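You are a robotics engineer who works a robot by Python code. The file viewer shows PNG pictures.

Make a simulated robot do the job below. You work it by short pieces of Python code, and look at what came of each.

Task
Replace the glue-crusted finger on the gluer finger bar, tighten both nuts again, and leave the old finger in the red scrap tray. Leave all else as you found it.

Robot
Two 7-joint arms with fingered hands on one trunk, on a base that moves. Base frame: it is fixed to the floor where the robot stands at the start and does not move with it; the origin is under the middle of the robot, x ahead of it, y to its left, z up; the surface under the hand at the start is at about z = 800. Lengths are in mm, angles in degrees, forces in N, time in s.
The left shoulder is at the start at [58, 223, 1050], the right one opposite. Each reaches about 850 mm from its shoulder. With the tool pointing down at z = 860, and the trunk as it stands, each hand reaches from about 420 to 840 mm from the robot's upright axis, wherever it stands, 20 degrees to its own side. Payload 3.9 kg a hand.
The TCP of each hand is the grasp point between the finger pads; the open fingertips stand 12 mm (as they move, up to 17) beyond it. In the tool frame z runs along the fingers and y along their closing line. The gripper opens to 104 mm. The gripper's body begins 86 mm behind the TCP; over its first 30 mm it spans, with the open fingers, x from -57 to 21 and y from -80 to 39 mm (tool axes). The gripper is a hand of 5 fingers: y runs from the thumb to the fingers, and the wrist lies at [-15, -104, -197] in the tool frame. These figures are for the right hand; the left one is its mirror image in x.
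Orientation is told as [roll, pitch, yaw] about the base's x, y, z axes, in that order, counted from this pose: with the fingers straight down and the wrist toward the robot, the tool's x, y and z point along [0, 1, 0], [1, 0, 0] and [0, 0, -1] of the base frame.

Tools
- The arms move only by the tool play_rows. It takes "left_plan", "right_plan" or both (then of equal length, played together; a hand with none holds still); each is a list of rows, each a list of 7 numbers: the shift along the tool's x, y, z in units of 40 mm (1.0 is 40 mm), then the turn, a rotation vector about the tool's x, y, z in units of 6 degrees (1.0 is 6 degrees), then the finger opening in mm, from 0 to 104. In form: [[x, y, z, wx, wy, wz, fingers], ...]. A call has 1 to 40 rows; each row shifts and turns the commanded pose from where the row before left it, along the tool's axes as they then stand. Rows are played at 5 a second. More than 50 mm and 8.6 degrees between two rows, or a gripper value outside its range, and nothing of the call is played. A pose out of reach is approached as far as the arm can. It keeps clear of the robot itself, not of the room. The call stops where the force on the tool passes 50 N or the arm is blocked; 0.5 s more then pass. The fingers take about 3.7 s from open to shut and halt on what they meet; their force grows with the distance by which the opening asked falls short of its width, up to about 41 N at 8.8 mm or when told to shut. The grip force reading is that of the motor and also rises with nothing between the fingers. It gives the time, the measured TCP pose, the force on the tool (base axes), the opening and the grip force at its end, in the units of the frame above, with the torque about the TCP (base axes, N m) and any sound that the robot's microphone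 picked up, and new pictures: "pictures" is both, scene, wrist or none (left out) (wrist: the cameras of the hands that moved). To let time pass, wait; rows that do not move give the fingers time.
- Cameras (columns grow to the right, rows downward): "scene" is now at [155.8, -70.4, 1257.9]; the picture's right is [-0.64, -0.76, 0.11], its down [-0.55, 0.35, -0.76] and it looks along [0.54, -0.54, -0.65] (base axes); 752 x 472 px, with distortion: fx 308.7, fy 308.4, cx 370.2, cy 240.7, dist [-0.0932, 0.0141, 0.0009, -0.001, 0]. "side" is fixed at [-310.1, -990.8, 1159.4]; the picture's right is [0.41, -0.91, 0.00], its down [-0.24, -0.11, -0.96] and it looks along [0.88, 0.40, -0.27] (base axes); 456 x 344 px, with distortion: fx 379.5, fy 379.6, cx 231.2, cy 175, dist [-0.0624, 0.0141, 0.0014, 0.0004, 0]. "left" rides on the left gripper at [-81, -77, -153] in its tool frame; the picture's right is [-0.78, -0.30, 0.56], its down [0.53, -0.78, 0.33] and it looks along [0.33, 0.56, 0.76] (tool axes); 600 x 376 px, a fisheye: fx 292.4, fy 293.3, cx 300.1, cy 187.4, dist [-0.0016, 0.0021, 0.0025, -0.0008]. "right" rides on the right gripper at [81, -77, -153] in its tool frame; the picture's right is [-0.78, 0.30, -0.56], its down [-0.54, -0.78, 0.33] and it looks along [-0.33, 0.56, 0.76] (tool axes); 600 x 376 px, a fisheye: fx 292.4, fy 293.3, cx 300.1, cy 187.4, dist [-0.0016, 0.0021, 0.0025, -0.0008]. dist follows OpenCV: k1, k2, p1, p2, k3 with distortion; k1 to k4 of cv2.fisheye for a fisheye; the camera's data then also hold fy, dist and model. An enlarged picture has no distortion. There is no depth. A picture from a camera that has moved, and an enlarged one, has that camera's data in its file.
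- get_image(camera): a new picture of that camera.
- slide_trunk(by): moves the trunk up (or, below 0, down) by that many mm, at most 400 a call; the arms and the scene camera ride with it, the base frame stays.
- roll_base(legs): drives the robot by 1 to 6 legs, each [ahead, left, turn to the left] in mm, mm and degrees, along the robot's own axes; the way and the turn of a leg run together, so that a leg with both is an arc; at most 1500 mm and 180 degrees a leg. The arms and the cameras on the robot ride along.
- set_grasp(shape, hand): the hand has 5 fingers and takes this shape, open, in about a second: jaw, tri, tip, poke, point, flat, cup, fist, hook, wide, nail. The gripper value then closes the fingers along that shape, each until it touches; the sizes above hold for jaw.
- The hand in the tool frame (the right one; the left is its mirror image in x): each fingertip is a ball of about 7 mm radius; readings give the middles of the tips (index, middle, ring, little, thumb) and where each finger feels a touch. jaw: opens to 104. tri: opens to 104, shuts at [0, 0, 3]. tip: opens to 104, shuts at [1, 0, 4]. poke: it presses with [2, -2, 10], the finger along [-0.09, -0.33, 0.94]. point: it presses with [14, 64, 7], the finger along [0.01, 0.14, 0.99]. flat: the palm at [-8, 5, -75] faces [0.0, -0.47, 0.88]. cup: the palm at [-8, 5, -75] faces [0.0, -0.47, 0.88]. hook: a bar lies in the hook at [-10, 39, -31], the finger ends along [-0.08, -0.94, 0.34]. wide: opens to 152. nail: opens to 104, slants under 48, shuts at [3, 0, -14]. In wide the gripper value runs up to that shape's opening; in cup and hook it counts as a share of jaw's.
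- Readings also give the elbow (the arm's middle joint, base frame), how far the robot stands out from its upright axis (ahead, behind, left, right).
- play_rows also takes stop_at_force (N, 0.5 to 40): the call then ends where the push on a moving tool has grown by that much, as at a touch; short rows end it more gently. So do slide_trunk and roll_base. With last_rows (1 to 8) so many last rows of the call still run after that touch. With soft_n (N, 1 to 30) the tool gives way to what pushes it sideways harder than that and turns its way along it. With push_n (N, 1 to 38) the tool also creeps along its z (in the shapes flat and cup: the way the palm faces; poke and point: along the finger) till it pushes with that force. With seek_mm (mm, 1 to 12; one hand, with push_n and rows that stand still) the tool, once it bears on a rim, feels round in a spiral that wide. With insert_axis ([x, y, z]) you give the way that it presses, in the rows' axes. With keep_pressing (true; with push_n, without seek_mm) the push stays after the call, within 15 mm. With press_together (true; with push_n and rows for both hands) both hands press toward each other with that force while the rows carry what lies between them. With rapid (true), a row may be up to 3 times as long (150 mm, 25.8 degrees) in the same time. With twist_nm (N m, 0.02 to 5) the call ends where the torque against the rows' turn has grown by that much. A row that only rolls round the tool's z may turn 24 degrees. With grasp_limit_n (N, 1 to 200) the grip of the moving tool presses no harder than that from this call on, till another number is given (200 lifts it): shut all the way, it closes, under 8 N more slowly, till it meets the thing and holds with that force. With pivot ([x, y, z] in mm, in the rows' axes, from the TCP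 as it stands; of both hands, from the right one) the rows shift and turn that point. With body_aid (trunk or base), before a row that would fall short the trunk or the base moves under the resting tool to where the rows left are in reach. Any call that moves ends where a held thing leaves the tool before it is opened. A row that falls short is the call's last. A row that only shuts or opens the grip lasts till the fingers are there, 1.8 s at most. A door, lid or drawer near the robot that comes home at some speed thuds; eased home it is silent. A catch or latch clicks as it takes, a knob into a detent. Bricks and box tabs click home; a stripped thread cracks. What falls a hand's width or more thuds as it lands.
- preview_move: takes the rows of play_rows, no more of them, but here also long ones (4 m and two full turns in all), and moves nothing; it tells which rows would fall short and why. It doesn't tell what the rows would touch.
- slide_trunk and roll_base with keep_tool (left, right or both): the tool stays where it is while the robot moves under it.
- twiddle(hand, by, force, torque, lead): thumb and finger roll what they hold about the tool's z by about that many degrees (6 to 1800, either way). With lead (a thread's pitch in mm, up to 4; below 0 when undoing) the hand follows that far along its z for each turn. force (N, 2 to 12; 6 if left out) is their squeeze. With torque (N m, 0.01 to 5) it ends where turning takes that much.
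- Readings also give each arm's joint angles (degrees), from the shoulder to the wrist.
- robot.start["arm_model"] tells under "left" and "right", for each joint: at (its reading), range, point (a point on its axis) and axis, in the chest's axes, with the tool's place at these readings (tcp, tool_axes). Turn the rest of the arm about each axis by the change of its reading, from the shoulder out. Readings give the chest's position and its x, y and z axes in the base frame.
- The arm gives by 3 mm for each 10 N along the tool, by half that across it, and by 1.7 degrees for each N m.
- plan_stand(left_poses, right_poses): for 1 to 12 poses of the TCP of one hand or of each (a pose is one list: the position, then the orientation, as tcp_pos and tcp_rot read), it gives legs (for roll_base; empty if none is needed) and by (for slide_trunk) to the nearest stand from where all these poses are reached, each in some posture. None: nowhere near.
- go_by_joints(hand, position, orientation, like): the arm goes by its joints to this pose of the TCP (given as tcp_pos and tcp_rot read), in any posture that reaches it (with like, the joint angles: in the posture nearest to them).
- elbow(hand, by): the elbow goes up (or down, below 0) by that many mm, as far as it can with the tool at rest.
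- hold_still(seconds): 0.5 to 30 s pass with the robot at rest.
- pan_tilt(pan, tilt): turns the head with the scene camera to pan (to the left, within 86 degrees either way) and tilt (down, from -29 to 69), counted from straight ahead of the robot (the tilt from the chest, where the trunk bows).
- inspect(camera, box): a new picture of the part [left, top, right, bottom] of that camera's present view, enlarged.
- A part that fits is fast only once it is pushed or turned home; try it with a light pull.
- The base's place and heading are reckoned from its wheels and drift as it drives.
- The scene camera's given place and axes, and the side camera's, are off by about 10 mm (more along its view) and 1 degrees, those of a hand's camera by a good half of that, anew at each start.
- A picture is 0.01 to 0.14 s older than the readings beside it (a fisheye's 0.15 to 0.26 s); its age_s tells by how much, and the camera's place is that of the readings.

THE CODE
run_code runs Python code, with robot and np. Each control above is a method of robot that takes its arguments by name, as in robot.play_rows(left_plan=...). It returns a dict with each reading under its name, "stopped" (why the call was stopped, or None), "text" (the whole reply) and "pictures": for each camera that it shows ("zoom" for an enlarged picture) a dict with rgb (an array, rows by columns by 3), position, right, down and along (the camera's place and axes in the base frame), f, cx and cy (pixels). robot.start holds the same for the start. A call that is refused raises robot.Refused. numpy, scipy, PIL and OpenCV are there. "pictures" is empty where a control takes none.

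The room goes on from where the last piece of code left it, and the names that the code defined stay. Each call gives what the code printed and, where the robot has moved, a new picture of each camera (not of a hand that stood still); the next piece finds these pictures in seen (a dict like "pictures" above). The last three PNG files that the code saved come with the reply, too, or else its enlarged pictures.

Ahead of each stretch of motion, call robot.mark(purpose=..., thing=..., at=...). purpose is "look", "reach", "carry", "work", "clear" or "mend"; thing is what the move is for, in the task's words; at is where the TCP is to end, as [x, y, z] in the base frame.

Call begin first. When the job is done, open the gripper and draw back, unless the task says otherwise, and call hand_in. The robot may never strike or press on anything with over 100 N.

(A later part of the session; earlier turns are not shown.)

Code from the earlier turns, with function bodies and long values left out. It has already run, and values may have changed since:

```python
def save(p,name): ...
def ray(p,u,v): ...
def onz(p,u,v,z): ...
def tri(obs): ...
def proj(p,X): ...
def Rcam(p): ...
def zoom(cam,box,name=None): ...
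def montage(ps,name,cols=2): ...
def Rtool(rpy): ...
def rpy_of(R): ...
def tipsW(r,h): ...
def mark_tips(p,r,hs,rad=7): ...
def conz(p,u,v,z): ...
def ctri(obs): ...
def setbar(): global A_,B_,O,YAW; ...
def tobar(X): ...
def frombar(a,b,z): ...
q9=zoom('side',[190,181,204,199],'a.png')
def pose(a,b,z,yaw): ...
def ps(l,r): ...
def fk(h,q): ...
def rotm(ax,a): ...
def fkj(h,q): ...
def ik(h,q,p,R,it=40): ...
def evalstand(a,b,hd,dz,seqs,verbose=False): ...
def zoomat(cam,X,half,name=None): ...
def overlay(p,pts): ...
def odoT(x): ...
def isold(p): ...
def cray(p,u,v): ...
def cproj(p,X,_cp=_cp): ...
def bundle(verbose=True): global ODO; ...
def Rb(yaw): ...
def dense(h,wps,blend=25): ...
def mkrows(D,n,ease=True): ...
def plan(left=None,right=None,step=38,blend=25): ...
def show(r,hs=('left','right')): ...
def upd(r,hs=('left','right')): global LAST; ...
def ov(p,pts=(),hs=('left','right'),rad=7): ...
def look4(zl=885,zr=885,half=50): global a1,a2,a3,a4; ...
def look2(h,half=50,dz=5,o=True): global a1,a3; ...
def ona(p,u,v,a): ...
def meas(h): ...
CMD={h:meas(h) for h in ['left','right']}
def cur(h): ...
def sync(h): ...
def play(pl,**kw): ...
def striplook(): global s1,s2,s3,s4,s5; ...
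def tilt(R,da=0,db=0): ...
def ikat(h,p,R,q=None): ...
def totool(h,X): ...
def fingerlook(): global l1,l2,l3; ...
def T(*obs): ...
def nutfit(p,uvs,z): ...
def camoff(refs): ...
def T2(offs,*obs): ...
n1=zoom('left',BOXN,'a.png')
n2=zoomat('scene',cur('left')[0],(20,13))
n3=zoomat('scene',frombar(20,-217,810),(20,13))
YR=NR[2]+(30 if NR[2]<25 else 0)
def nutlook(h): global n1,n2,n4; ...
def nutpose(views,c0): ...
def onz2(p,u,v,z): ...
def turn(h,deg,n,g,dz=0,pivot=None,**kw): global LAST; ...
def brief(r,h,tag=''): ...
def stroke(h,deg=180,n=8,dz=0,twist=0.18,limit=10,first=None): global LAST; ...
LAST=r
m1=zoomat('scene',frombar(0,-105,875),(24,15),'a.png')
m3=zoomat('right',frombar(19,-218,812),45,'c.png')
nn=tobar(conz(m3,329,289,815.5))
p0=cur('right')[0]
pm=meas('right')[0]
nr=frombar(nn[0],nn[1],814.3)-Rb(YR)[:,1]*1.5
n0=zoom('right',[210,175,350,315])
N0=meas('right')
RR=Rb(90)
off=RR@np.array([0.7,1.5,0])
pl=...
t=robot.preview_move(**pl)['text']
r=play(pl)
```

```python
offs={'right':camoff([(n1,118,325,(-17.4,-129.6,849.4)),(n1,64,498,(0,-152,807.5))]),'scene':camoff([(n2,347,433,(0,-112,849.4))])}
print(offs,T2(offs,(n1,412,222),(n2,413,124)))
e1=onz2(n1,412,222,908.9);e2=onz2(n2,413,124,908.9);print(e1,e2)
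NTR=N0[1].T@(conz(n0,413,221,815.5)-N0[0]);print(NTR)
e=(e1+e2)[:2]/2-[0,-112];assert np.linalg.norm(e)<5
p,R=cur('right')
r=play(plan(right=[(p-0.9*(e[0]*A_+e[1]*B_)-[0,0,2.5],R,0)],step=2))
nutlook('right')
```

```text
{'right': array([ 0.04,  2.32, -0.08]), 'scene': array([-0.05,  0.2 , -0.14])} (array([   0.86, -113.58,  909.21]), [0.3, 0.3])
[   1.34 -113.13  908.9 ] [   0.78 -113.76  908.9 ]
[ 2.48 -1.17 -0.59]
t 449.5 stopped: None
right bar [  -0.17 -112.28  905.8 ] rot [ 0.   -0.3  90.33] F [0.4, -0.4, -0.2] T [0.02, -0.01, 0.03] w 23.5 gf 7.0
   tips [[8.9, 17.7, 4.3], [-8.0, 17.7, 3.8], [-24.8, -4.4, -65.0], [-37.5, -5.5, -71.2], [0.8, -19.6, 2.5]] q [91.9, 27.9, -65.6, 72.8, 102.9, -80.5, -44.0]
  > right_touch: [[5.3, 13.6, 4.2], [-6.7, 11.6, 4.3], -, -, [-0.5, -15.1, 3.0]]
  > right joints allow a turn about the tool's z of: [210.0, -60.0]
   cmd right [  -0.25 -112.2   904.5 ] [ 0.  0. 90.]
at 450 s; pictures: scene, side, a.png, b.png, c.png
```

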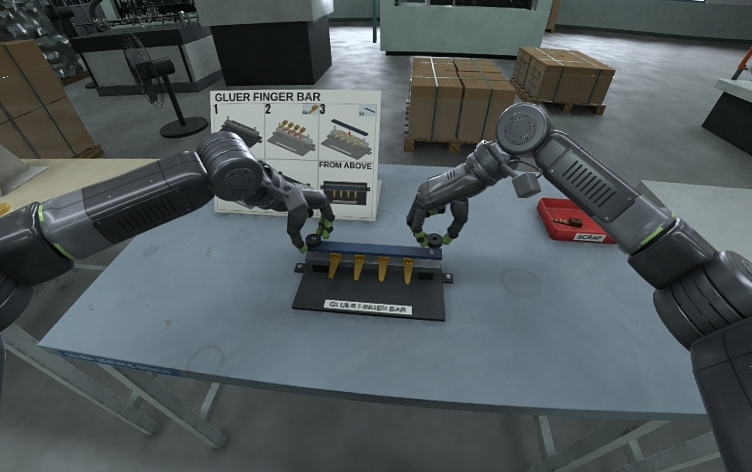

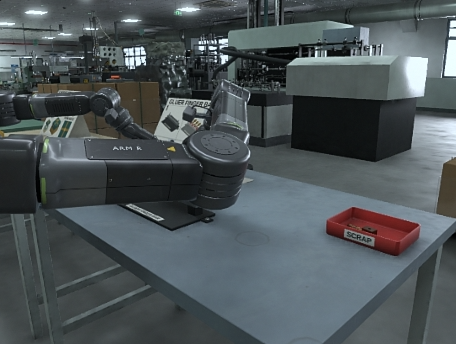

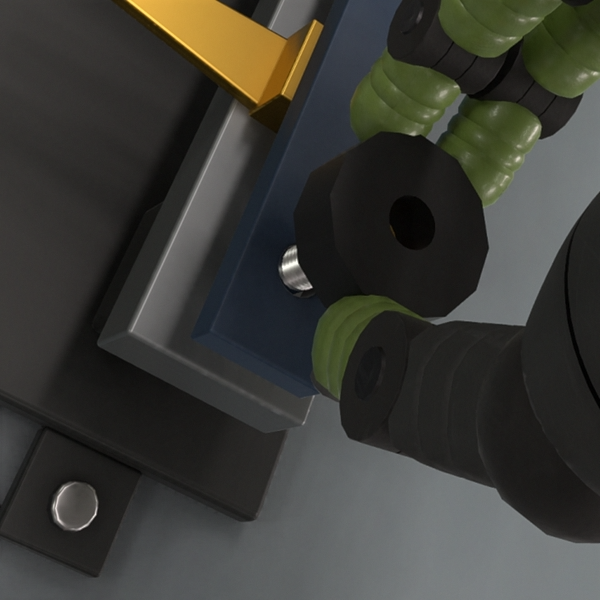

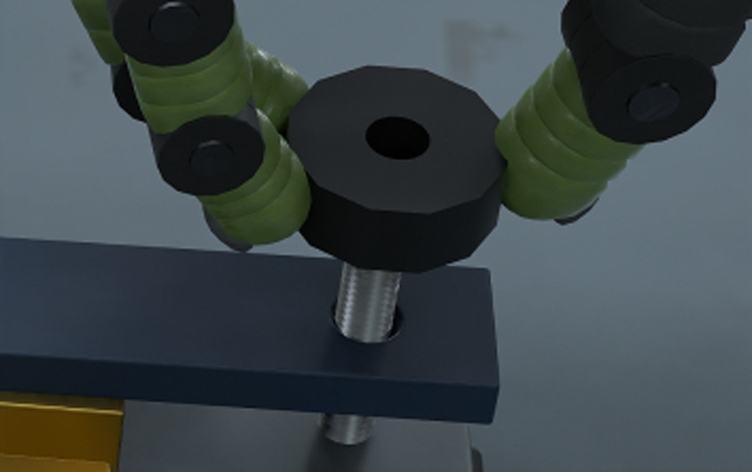

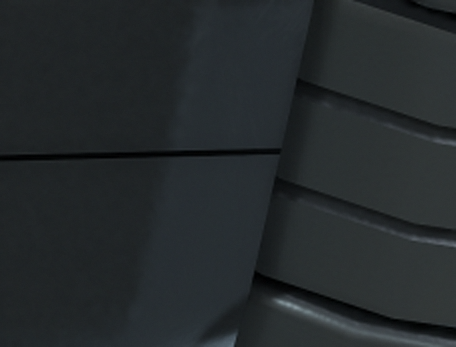

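```python
offs={'right':camoff([(n1,130,332,(-17.4,-129.6,849.4)),(n1,75,505,(0,-152,807.5))]),'scene':camoff([(n2,345,427,(0,-112,849.4))])}
print(offs,T2(offs,(n1,412,222),(n2,398,137)))
e1=onz2(n1,412,222,906.5);e2=onz2(n2,398,137,906.5);print(e1,e2)
e=(e1+e2)[:2]/2-[0,-112];assert np.linalg.norm(e)<2.2
robot.mark(purpose='work',thing='right nut',at=list(map(float,frombar(0,-112,886))))
p,R=cur('right');p=p-0.7*(e[0]*A_+e[1]*B_)
r=play(plan(right=[(p-[0,0,0.5],R,0),(p-[0,0,15],R,0)],step=1.5,blend=1),stop_at_force=3)
nutlook('right')
```

```text
{'right': array([ 0.49,  0.38, -0.08]), 'scene': array([-0.03,  0.1 , -0.07])} (array([  -0.61, -112.27,  906.77]), [0.0, 0.0])
[  -0.45 -112.1   906.5 ] [  -0.35 -112.33  906.5 ]
t 452.5 stopped: stopped in row 13 (right hand): the force on the tool changed by as much as was asked; the commanded pose now lies on the row's line, as far along as the tool got
right bar [   1.1  -111.15  892.5 ] rot [ 0.   -0.3  90.33] F [3.1, 1.2, -1.4] T [0.06, -0.06, -0.01] w 23.8 gf 7.2
   tips [[8.3, 17.3, 3.8], [-8.0, 17.7, 3.8], [-24.8, -4.4, -65.0], [-37.5, -5.5, -71.2], [0.3, -19.7, 1.3]] q [90.4, 28.1, -65.7, 73.2, 102.2, -79.4, -44.5]
  > right_touch: [[5.8, 12.5, 4.1], [-6.2, 11.6, 4.1], -, -, [-0.5, -15.0, 2.8]]
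  > right joints allow a turn about the tool's z of: [210.0, -60.0]
  > stopped in row 13 (right hand): the force on the tool changed by as much as was asked; the commanded pose now lies on the row's line, as far along as the tool got
at 453 s; pictures: scene, right, side, a.png, b.png, c.png
```

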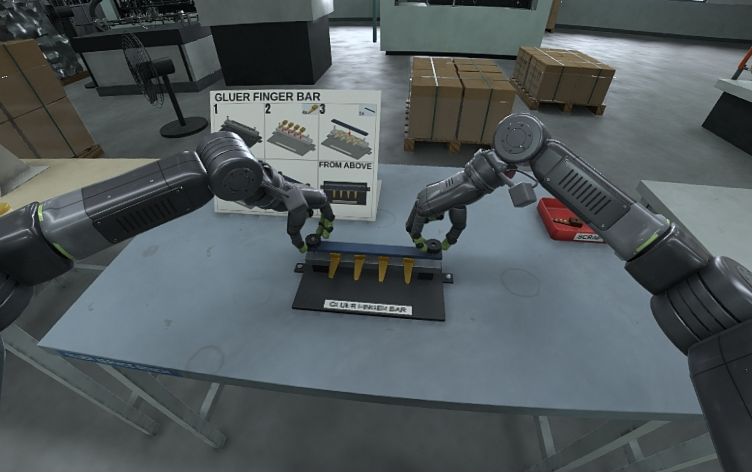

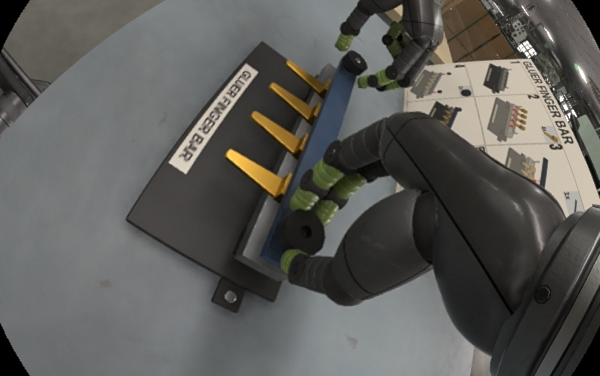

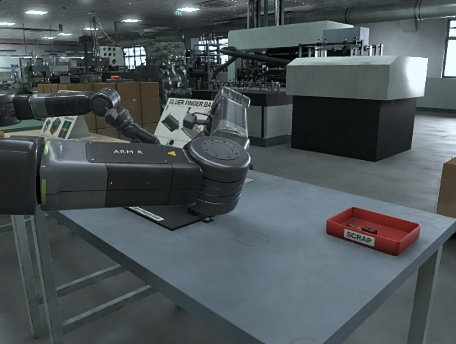

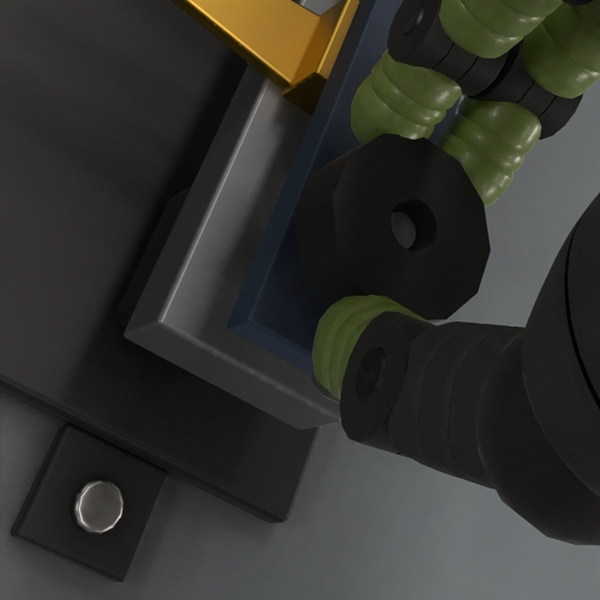

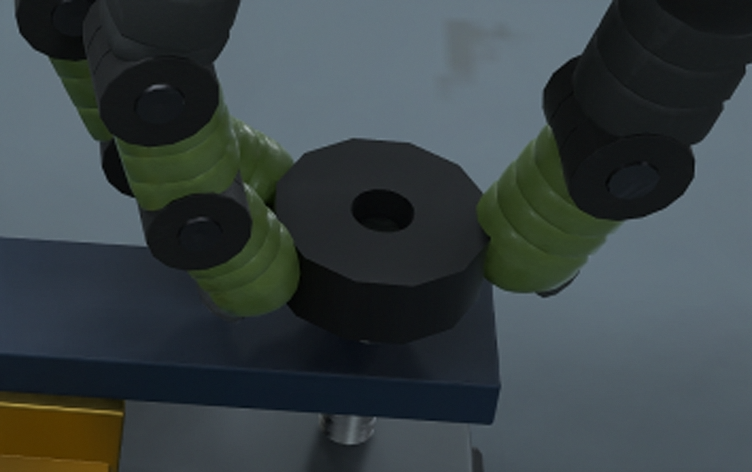

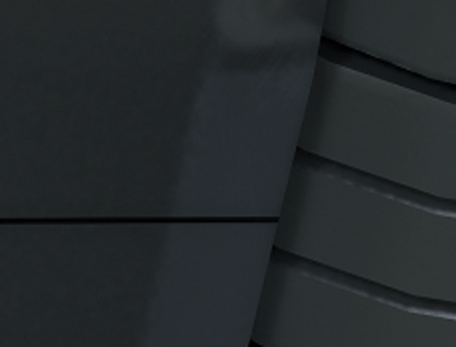

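```python
p,R=meas('right');sh=R.T@np.array([0.7,0.3,-1.8])
rows=[[*map(float,sh/40),0,0,0,0]]+[[0,0,0,0,0,130/6/8,0]]*8
t=robot.preview_move(right_plan=rows)['text'];print(t);assert 'every row' in t
r=robot.play_rows(right_plan=rows,twist_nm=0.2);LAST=r;brief(r,'right');TOT=130
for i in range(3):
    if r['stopped']: break
    r=stroke('right',deg=168,n=7,first=[[0,0,0,0,0,0,36],[0,0,1.0/40,0,0,0,36]]);TOT+=168
print(TOT)
nutlook('right')
```

```text
every row is in reach
right fingertips at the last pose, as now bent (base frame): [[502.0, -551.0, 887.0], [487.0, -559.0, 887.0], [461.0, -548.0, 956.0], [451.0, -554.0, 962.0], [476.0, -523.0, 889.0]]
 t 454.8 [   1.41 -111.67  889.6 ] [  0.2   -0.5  -39.77] F [-2.9, -2.9, 2.4] T [-0.04, 0.04, 0.03] w 23.1 gf 9.9 [[4.9, 12.2, 3.6], [-6.8, 13.0, 3.7], None, None, [-2.2, -14.6, 3.2]] None []
back t 459.9 [  -0.06 -110.63  890.2 ] [  0.2   -0.2  128.33] F [1.1, -1.4, 0.0] T [-0.03, 0.01, -0.04] w 20.2 gf 9.9 [[8.8, 13.7, 3.9], [-5.8, 11.9, 3.7], None, None, [1.0, -13.7, 2.9]] None []
turn t 462.0 [  -0.92 -112.57  888.3 ] [  0.3    0.1  -39.37] F [-4.2, -2.8, 1.7] T [-0.05, 0.0, 0.03] w 21.1 gf 10.3 [[8.7, 13.1, 3.8], [-5.9, 13.0, 4.0], None, None, [-0.3, -13.6, 2.9]] None []
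back t 467.1 [  -0.14 -110.99  888.7 ] [  0.3   -0.1  128.13] F [-0.2, 0.8, -0.1] T [0.01, -0.03, -0.01] w 20.5 gf 6.4 [[6.5, 11.5, 4.1], [-6.1, 9.5, 3.0], None, None, [2.7, -15.6, 2.7]] None []
turn t 469.3 [   1.15 -112.1   888.  ] [  0.4    0.   -39.77] F [-2.3, -2.1, 0.2] T [-0.02, -0.01, 0.03] w 20.3 gf 10.4 [[7.3, 11.7, 4.0], [-6.9, 10.8, 3.5], None, None, [-0.2, -16.6, 3.1]] None []
back t 474.5 [   0.74 -110.22  887.7 ] [ -0.1   -0.2  128.23] F [-1.8, 0.5, -0.4] T [0.03, 0.01, -0.01] w 20.4 gf 7.9 [[6.9, 12.5, 5.1], [-7.0, 12.5, 3.7], None, None, [-0.7, -15.3, 3.3]] None []
turn t 476.6 [  -0.03 -110.73  887.3 ] [  0.3   -0.3  -39.77] F [-4.4, -0.4, -0.4] T [-0.01, 0.04, -0.01] w 18.8 gf 9.7 [[6.3, 11.7, 4.2], [-7.2, 11.7, 4.6], None, None, [-2.1, -15.2, 3.3]] None []
634
at 477 s; pictures: scene, right, side, a.png, b.png, c.png
```

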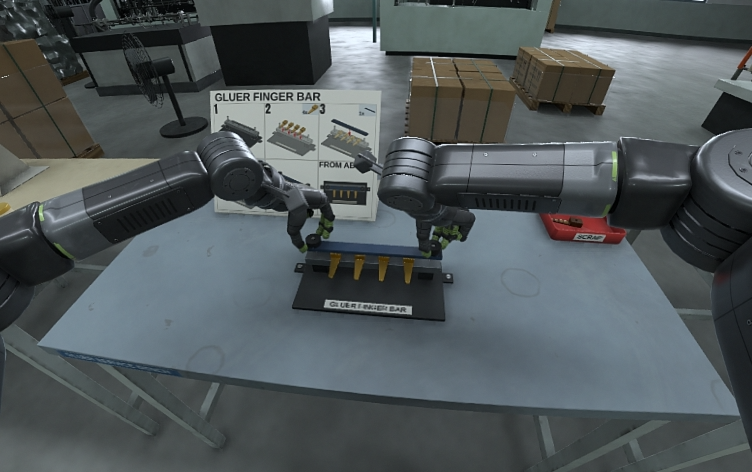

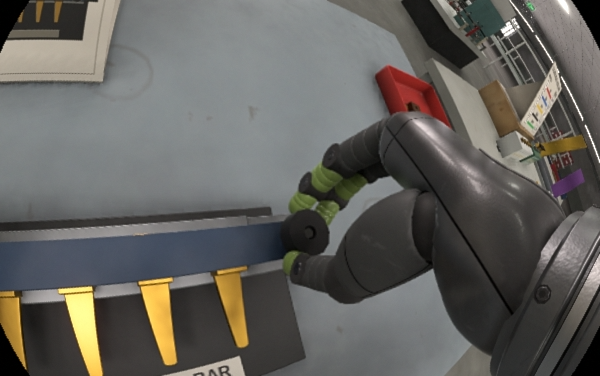

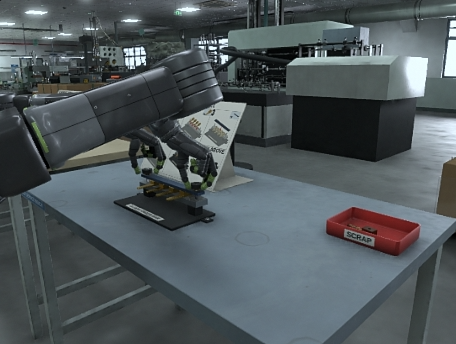

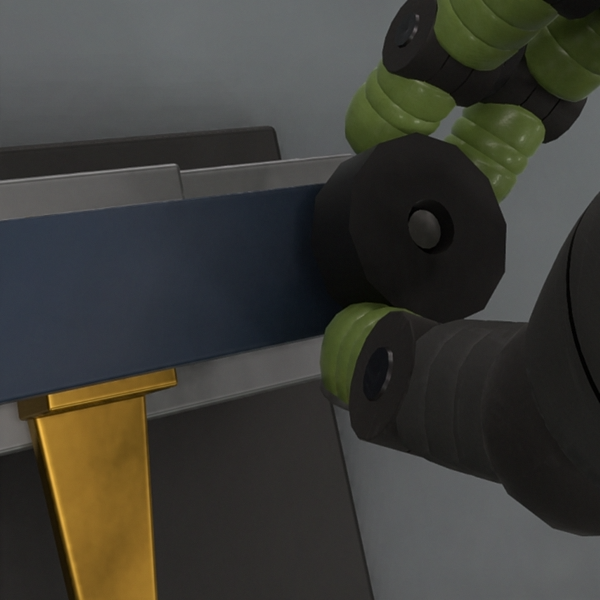

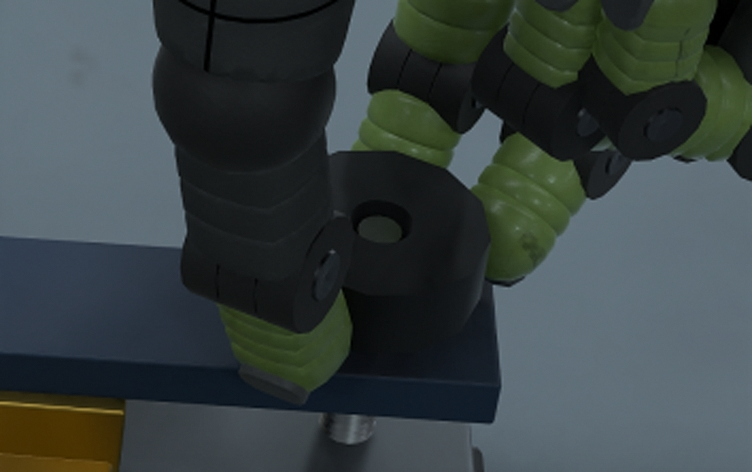

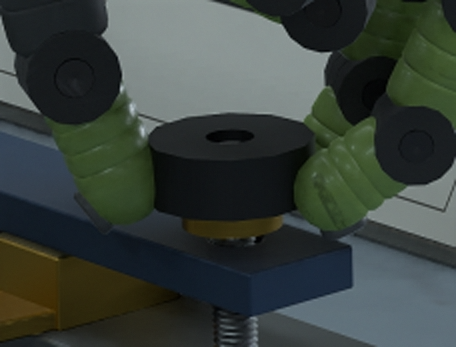

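```python
print(ona(q9,215,88,0),ona(n4,230,135,0))
for i in range(4):
    r=stroke('right',deg=168,n=7,first=[[0,0,0,0,0,0,36],[0,0,0.4/40,0,0,0,36]]);TOT+=168
    if r['stopped'] or r['right_torque'][2]>0.12: break
print(TOT)
nutlook('right')
```

```text
[  -0.   -111.93  888.06] [  -0.   -111.98  890.95]
back t 482.1 [   1.29 -109.15  887.3 ] [  0.2   -0.2  128.03] F [-0.2, 2.4, 1.4] T [0.03, -0.02, -0.03] w 17.6 gf 10.5 [[8.3, 12.5, 5.2], [-5.3, 9.8, 3.3], None, None, [-0.5, -15.4, 3.4]] None []
Traceback (most recent call last):
  File "code69", line 3, in <module>
    r=stroke('right',deg=168,n=7,first=[[0,0,0,0,0,0,36],[0,0,0.4/40,0,0,0,36]]);TOT+=168
  File "code60", line 6, in stroke
    assert r['stopped'] is None and 18<r[h+'_grip_width']<30
           ^^^^^^^^^^^^^^^^^^^^^^^^^^^^^^^^^^^^^^^^^^^^^^^^^
AssertionError
at 482 s; pictures: scene, right, side
```

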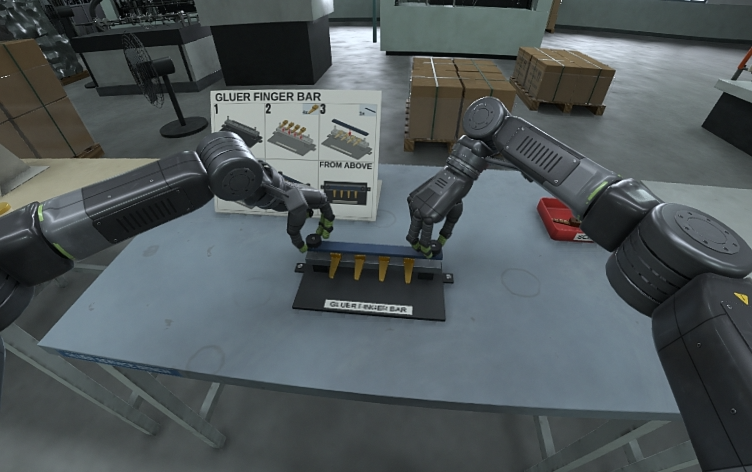

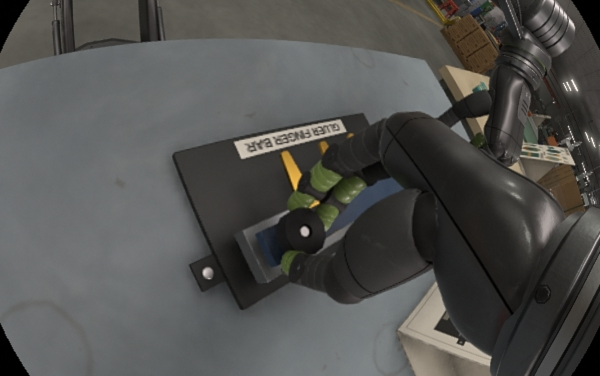

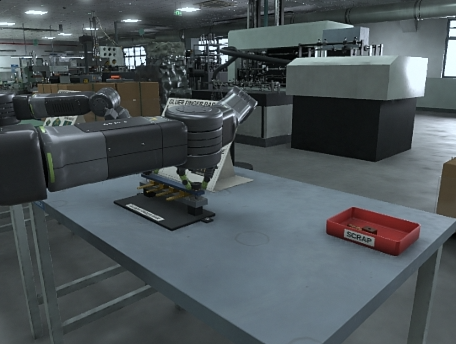

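```python
def regrip(h,deg,n,limit=10,first=None):
    global LAST
    r=robot.play_rows(**{h+'_plan':(first or [[0,0,0,0,0,0,36]])+[[0,0,0,0,0,-deg/6/n,36]]*n+[[0,0,0,0,0,0,0]]},grasp_limit_n=limit);LAST=r;sync(h);brief(r,h,'back')
    assert r['stopped'] is None and r[h+'_grip_width']>13 and r[h+'_touch'][4] is not None
for i in range(4):
    if i: regrip('right',168,7)
    r=turn('right',168,7,0,twist_nm=0.18);brief(r,'right','turn');TOT+=168
    if r['stopped'] or r['right_torque'][2]>0.12: break
print(TOT)
nutlook('right')
```

```text
turn t 484.3 [  -0.59 -112.87  886.9 ] [  0.1    0.   -39.77] F [-4.9, -2.1, 1.8] T [0.01, 0.08, 0.03] w 18.7 gf 10.5 [[8.3, 11.2, 4.5], [-6.2, 10.7, 4.5], None, None, [-0.7, -15.5, 2.6]] None []
back t 489.3 [  -0.26 -111.24  887.1 ] [ -0.1   -0.3  128.23] F [-0.2, 0.3, 0.2] T [0.01, 0.0, -0.02] w 21.2 gf 6.7 [[7.3, 12.6, 4.0], [-7.2, 10.2, 2.9], None, None, [0.9, -15.1, 3.2]] None []
turn t 491.6 [   0.96 -112.17  885.8 ] [  0.1   -0.2  -39.87] F [-3.6, -0.4, -0.2] T [0.02, 0.07, 0.0] w 18.8 gf 9.5 [[7.4, 10.9, 3.6], [-8.4, 11.3, 4.4], None, None, [-0.9, -16.1, 3.0]] None []
back t 496.2 [   1.31 -110.85  887.  ] [  0.2   -0.1  128.33] F [-0.2, 0.4, -0.2] T [0.0, 0.0, -0.01] w 20.6 gf 7.6 [[4.9, 12.2, 3.9], [-5.4, 13.0, 4.0], None, None, [-0.6, -14.5, 3.5]] None []
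turn t 498.3 [  -0.43 -113.02  885.5 ] [  0.1   -0.2  -39.97] F [-2.5, 0.5, 0.1] T [0.01, 0.02, 0.03] w 20.2 gf 10.3 [[5.3, 12.9, 3.8], [-6.4, 12.7, 4.2], None, None, [-1.9, -14.8, 3.8]] None []
back t 502.9 [   1.17 -111.33  887.6 ] [ -0.2   -0.2  128.33] F [-0.2, 0.2, -0.7] T [-0.01, 0.02, 0.0] w 22.0 gf 6.9 [[8.2, 13.5, 4.4], [-6.4, 12.0, 3.9], None, None, [0.7, -14.3, 3.0]] None []
turn t 505.1 [   0.62 -113.8   886.4 ] [  0.1   -0.2  -39.67] F [-3.5, 0.8, -0.2] T [0.01, 0.08, 0.0] w 19.8 gf 9.8 [[8.2, 12.0, 4.2], [-5.4, 12.4, 4.0], None, None, [-1.2, -14.6, 3.1]] None []
1306
at 505 s; pictures: scene, right, side, a.png, b.png, c.png
```

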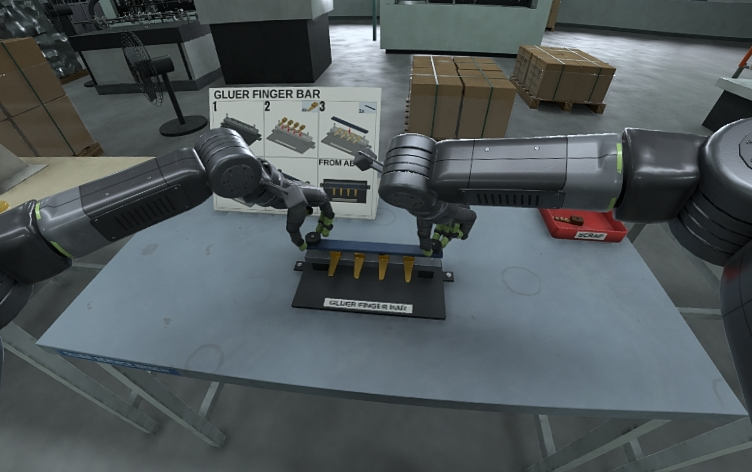

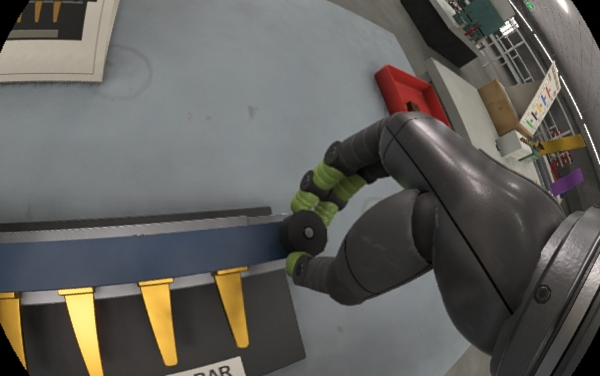

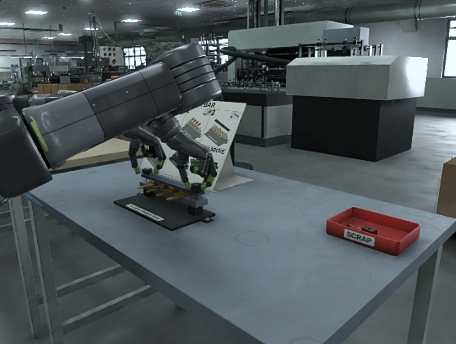

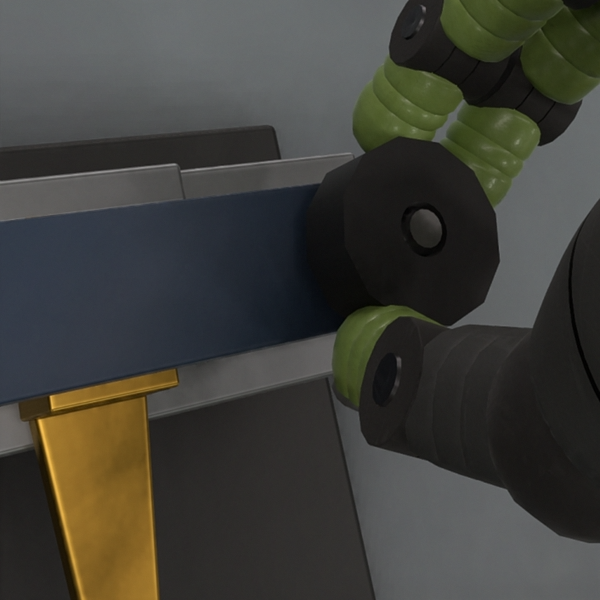

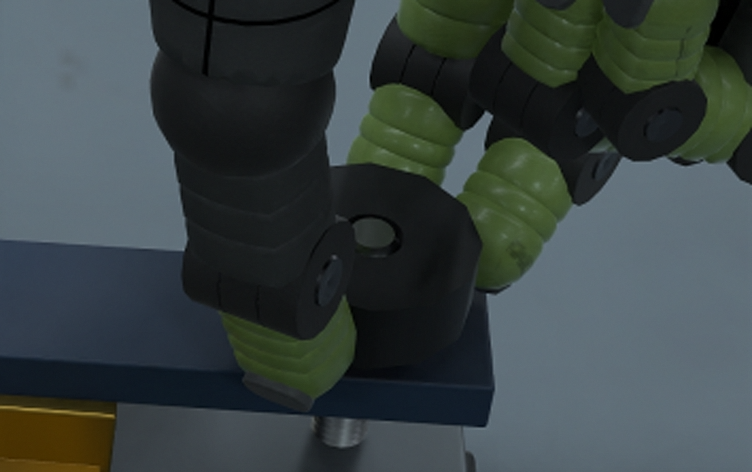

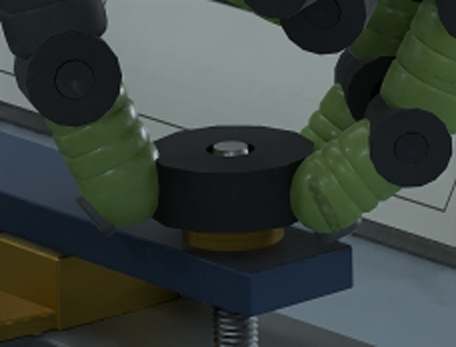

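```python
print(ona(n4,231,148,0))
regrip('right',168,7,limit=22)
r=turn('right',160,20,0,twist_nm=0.2);brief(r,'right','turn');show(r,['right'])
nutlook('right')
```

```text
[  -0.   -112.15  888.59]
back t 510.3 [   0.59 -108.99  885.9 ] [  0.3   -0.2  128.33] F [0.0, -0.1, 0.3] T [0.02, 0.0, -0.04] w 19.2 gf 15.6 [[6.6, 11.8, 3.8], [-6.7, 10.6, 3.9], None, None, [0.3, -15.9, 3.0]] None []
turn t 514.7 [   0.67 -113.35  886.7 ] [  0.3   -0.1  -31.47] F [-2.5, -3.0, -0.2] T [-0.03, -0.01, 0.05] w 18.0 gf 22.6 [[6.8, 11.0, 3.9], [-6.7, 11.5, 4.2], None, None, [-0.5, -14.6, 3.2]] None []
t 514.7 stopped: None
right bar [   0.67 -113.35  886.7 ] rot [  0.3   -0.1  -31.47] F [-2.5, -3.0, -0.2] T [-0.03, -0.01, 0.05] w 18.0 gf 22.6
   tips [[9.9, 15.5, 4.1], [-8.4, 15.8, 4.8], [-25.4, -4.2, -65.3], [-37.2, -6.8, -70.7], [0.5, -20.3, 2.9]] q [116.1, 18.4, -104.4, 92.8, 69.5, -91.4, 108.6]
  > right_touch: [[6.8, 11.0, 3.9], [-6.7, 11.5, 4.2], -, -, [-0.5, -14.6, 3.2]]
  > right joints allow a turn about the tool's z of: [90.0, -180.0]
at 515 s; pictures: scene, right, side, a.png, b.png, c.png
```

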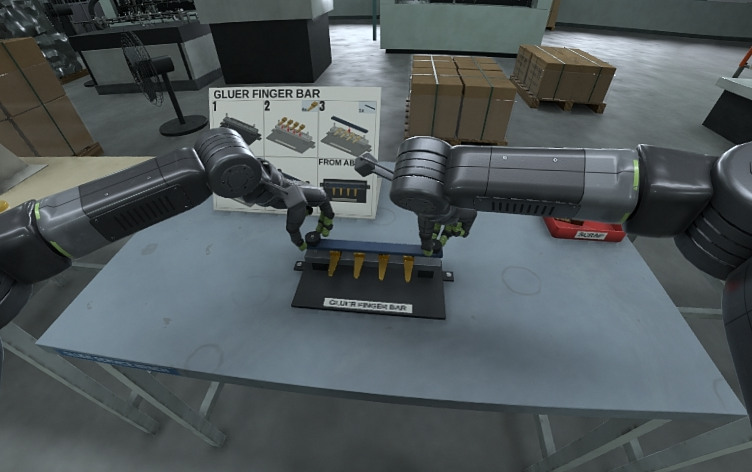

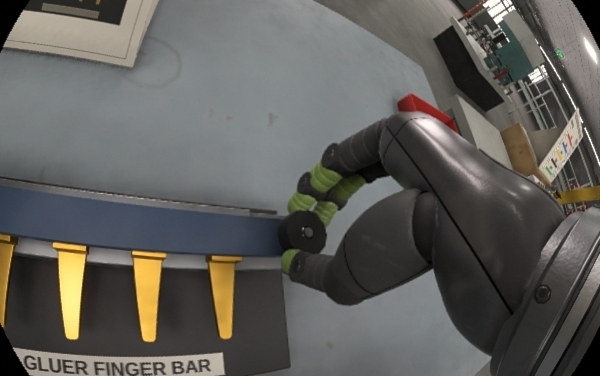

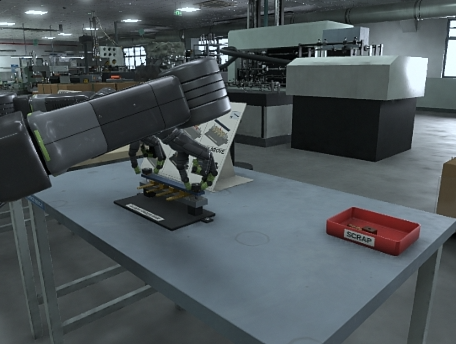

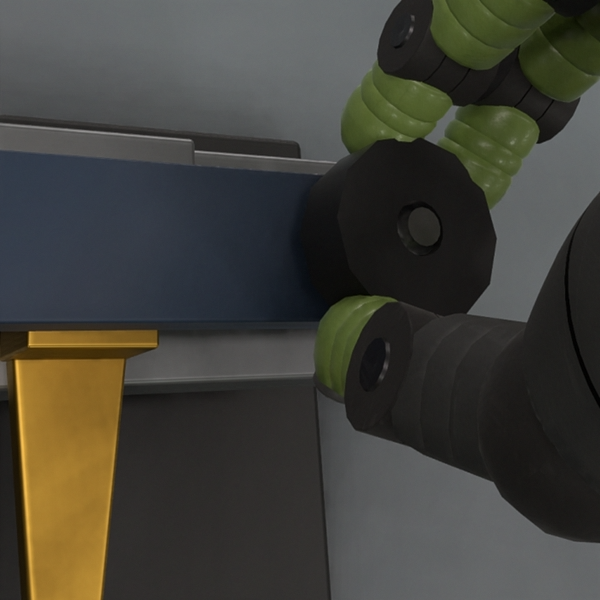

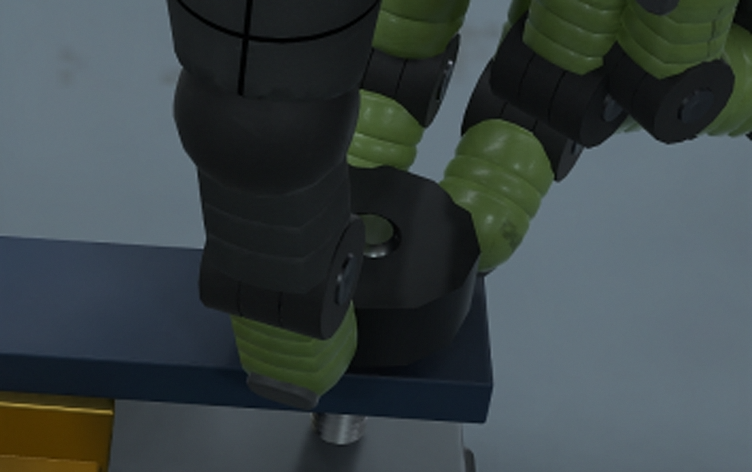

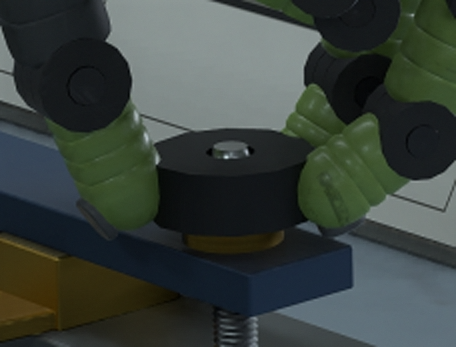

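```python
robot.mark(purpose='work',thing='both nuts',at=list(map(float,frombar(0,-112,886))))
rr=[[0,0,0,0,0,0,36]]+[[0,0,0,0,0,-4,36]]*6+[[0,0,0,0,0,0,0]]
r=robot.play_rows(right_plan=rr,left_plan=[[0,0,0,0,0,0,36]]*7+[[0,0,0,0,0,0,0]],grasp_limit_n=22);LAST=r;brief(r,'left');brief(r,'right')
r=robot.play_rows(right_plan=[[0,0,0,0,0,4/6,0]]*18,left_plan=[[0,0,0,0,0,4/6,0]]*18,twist_nm=0.15);LAST=r;brief(r,'left');brief(r,'right')
def bothlook():
    global n1,n2,n3,n4
    n1=zoom('left',[255,175,365,285]);n2=zoom('right',[240,175,350,285]);montage([n1,n2],'a.png')
    n3=zoomat('scene',frombar(0,95,875),(28,17));n4=zoomat('scene',frombar(0,-95,875),(28,17));montage([n3,n4],'b.png',1)
bothlook()
```

```text
t 519.8 [ -1.97 112.91 885.  ] [  0.2    0.5  -30.17] F [-0.9, 1.1, -0.4] T [-0.02, 0.01, 0.02] w 18.9 gf 22.6 [[-5.6, 13.1, 3.9], [6.7, 13.8, 3.7], None, None, [0.0, -13.9, 3.7]] None []
 t 519.8 [   0.78 -111.7   886.  ] [  0.3   -0.3  112.53] F [-1.2, -1.8, 0.3] T [-0.02, 0.02, 0.04] w 19.2 gf 15.3 [[6.7, 12.0, 4.8], [-6.7, 10.8, 3.5], None, None, [2.4, -14.5, 3.1]] None []
 t 525.7 [ -1.24 112.97 886.3 ] [ -0.3    0.   -98.57] F [-1.4, 0.4, -0.3] T [-0.03, 0.04, 0.11] w 18.8 gf 21.8 [[-7.3, 12.0, 4.1], [8.1, 11.3, 3.8], None, None, [0.7, -14.1, 2.3]] stopped in row 18 (left hand): the torque grew by the amount asked; the commanded pose is now the measured one []
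 t 525.7 [   0.8  -110.09  886.3 ] [ 0.4   0.   44.03] F [-1.7, -1.2, 0.2] T [-0.01, 0.0, 0.13] w 17.2 gf 21.7 [[6.4, 10.5, 2.9], [-7.8, 11.6, 3.4], None, None, [0.9, -15.5, 2.3]] stopped in row 18 (left hand): the torque grew by the amount asked; the commanded pose is now the measured one []
at 526 s; pictures: scene, right, left, side, a.png, b.png
```

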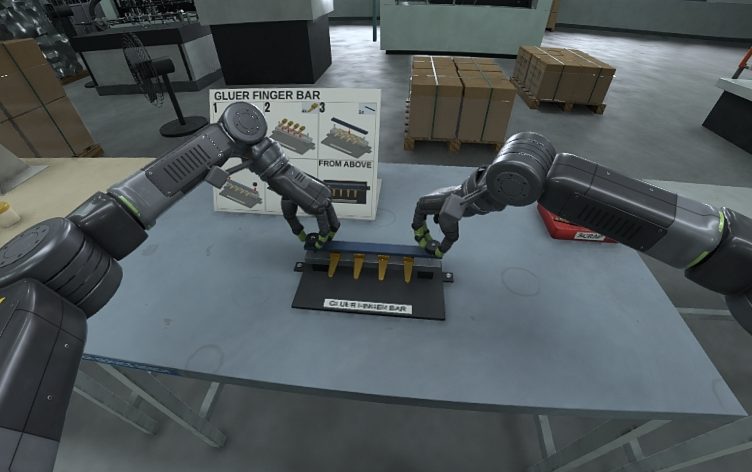

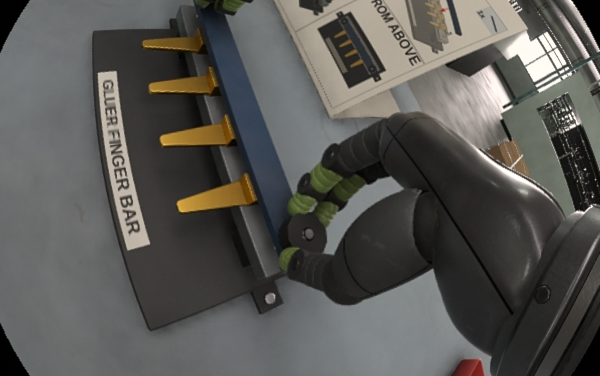

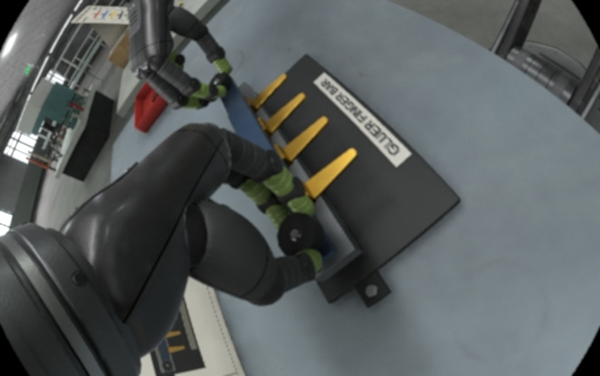

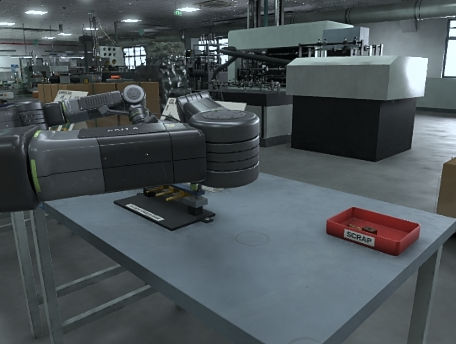

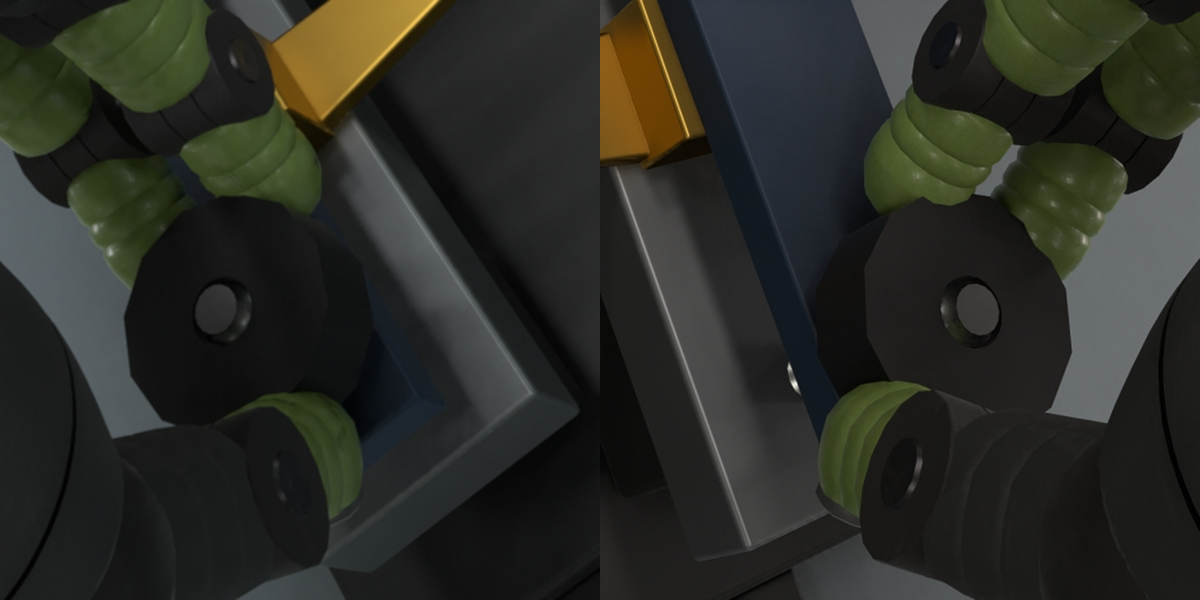

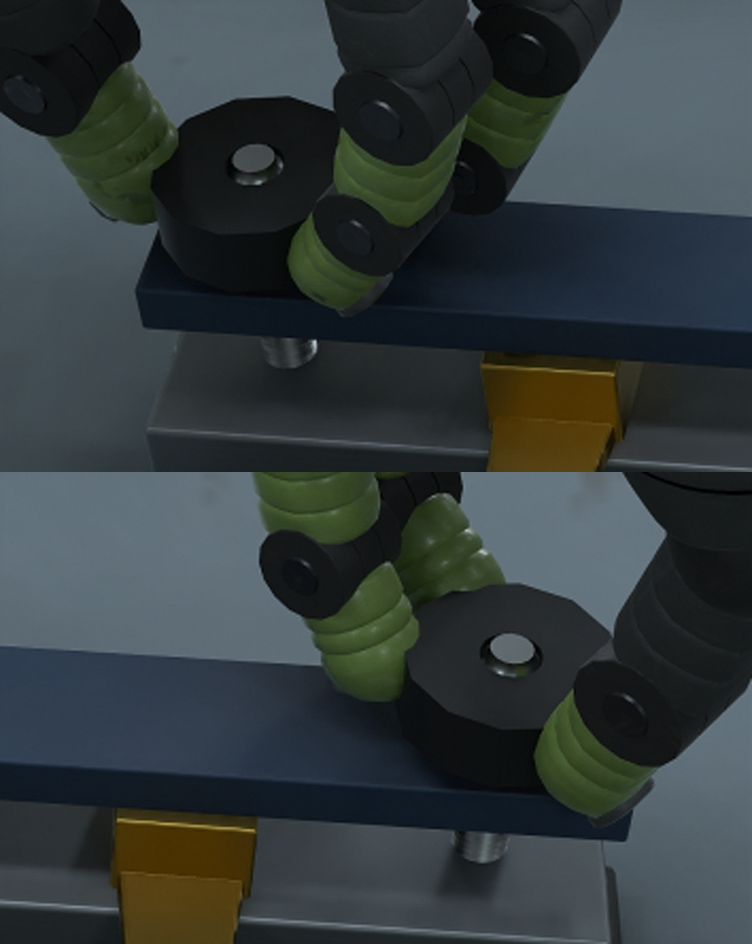

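```python
B0=(n1,n2)
r=robot.play_rows(right_plan=[[0,0,0,0,0,2.5/6,0]]*11,left_plan=[[0,0,0,0,0,2.5/6,0]]*11,twist_nm=0.25);LAST=r;brief(r,'left');brief(r,'right');show(r)
bothlook()
```

```text
t 529.5 [ -0.98 113.4  886.4 ] [  -0.3    -0.4  -125.77] F [-0.5, -0.9, 0.6] T [-0.04, 0.02, 0.26] w 18.7 gf 22.0 [[-6.9, 12.1, 4.2], [8.7, 12.1, 3.7], None, None, [-0.2, -14.1, 2.3]] None []
 t 529.5 [  -0.58 -109.01  887.1 ] [ 0.4   0.1  16.83] F [0.6, 2.6, 0.1] T [0.0, 0.02, 0.27] w 17.7 gf 22.0 [[5.9, 9.1, 3.6], [-8.9, 11.8, 4.6], None, None, [-0.1, -14.8, 3.6]] None []
t 529.5 stopped: None
left bar [ -0.98 113.4  886.4 ] rot [  -0.3    -0.4  -125.77] F [-0.5, -0.9, 0.6] T [-0.04, 0.02, 0.26] w 18.7 gf 22.0
   tips [[-8.6, 15.7, 4.0], [8.3, 16.0, 3.9], [24.8, -4.4, -65.2], [37.2, -4.8, -70.3], [-1.6, -19.3, 3.5]] q [99.3, 18.0, -77.4, 39.3, 116.9, -107.1, -100.2]
right bar [  -0.58 -109.01  887.1 ] rot [ 0.4   0.1  16.83] F [0.6, 2.6, 0.1] T [0.0, 0.02, 0.27] w 17.7 gf 22.0
   tips [[9.1, 12.5, 4.2], [-8.7, 16.4, 3.5], [-24.8, -3.9, -64.4], [-37.6, -5.5, -71.1], [0.3, -18.5, 2.7]] q [105.3, 33.3, -90.3, 100.6, 64.2, -70.4, 58.7]
  > left_touch: [[-6.9, 12.1, 4.2], [8.7, 12.1, 3.7], -, -, [-0.2, -14.1, 2.3]]
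  > right_touch: [[5.9, 9.1, 3.6], [-8.9, 11.8, 4.6], -, -, [-0.1, -14.8, 3.6]]
  > left joints allow a turn about the tool's z of: [10.0, -270.0]
  > right joints allow a turn about the tool's z of: [140.0, -130.0]
at 529 s; pictures: scene, right, left, side, a.png, b.png
```

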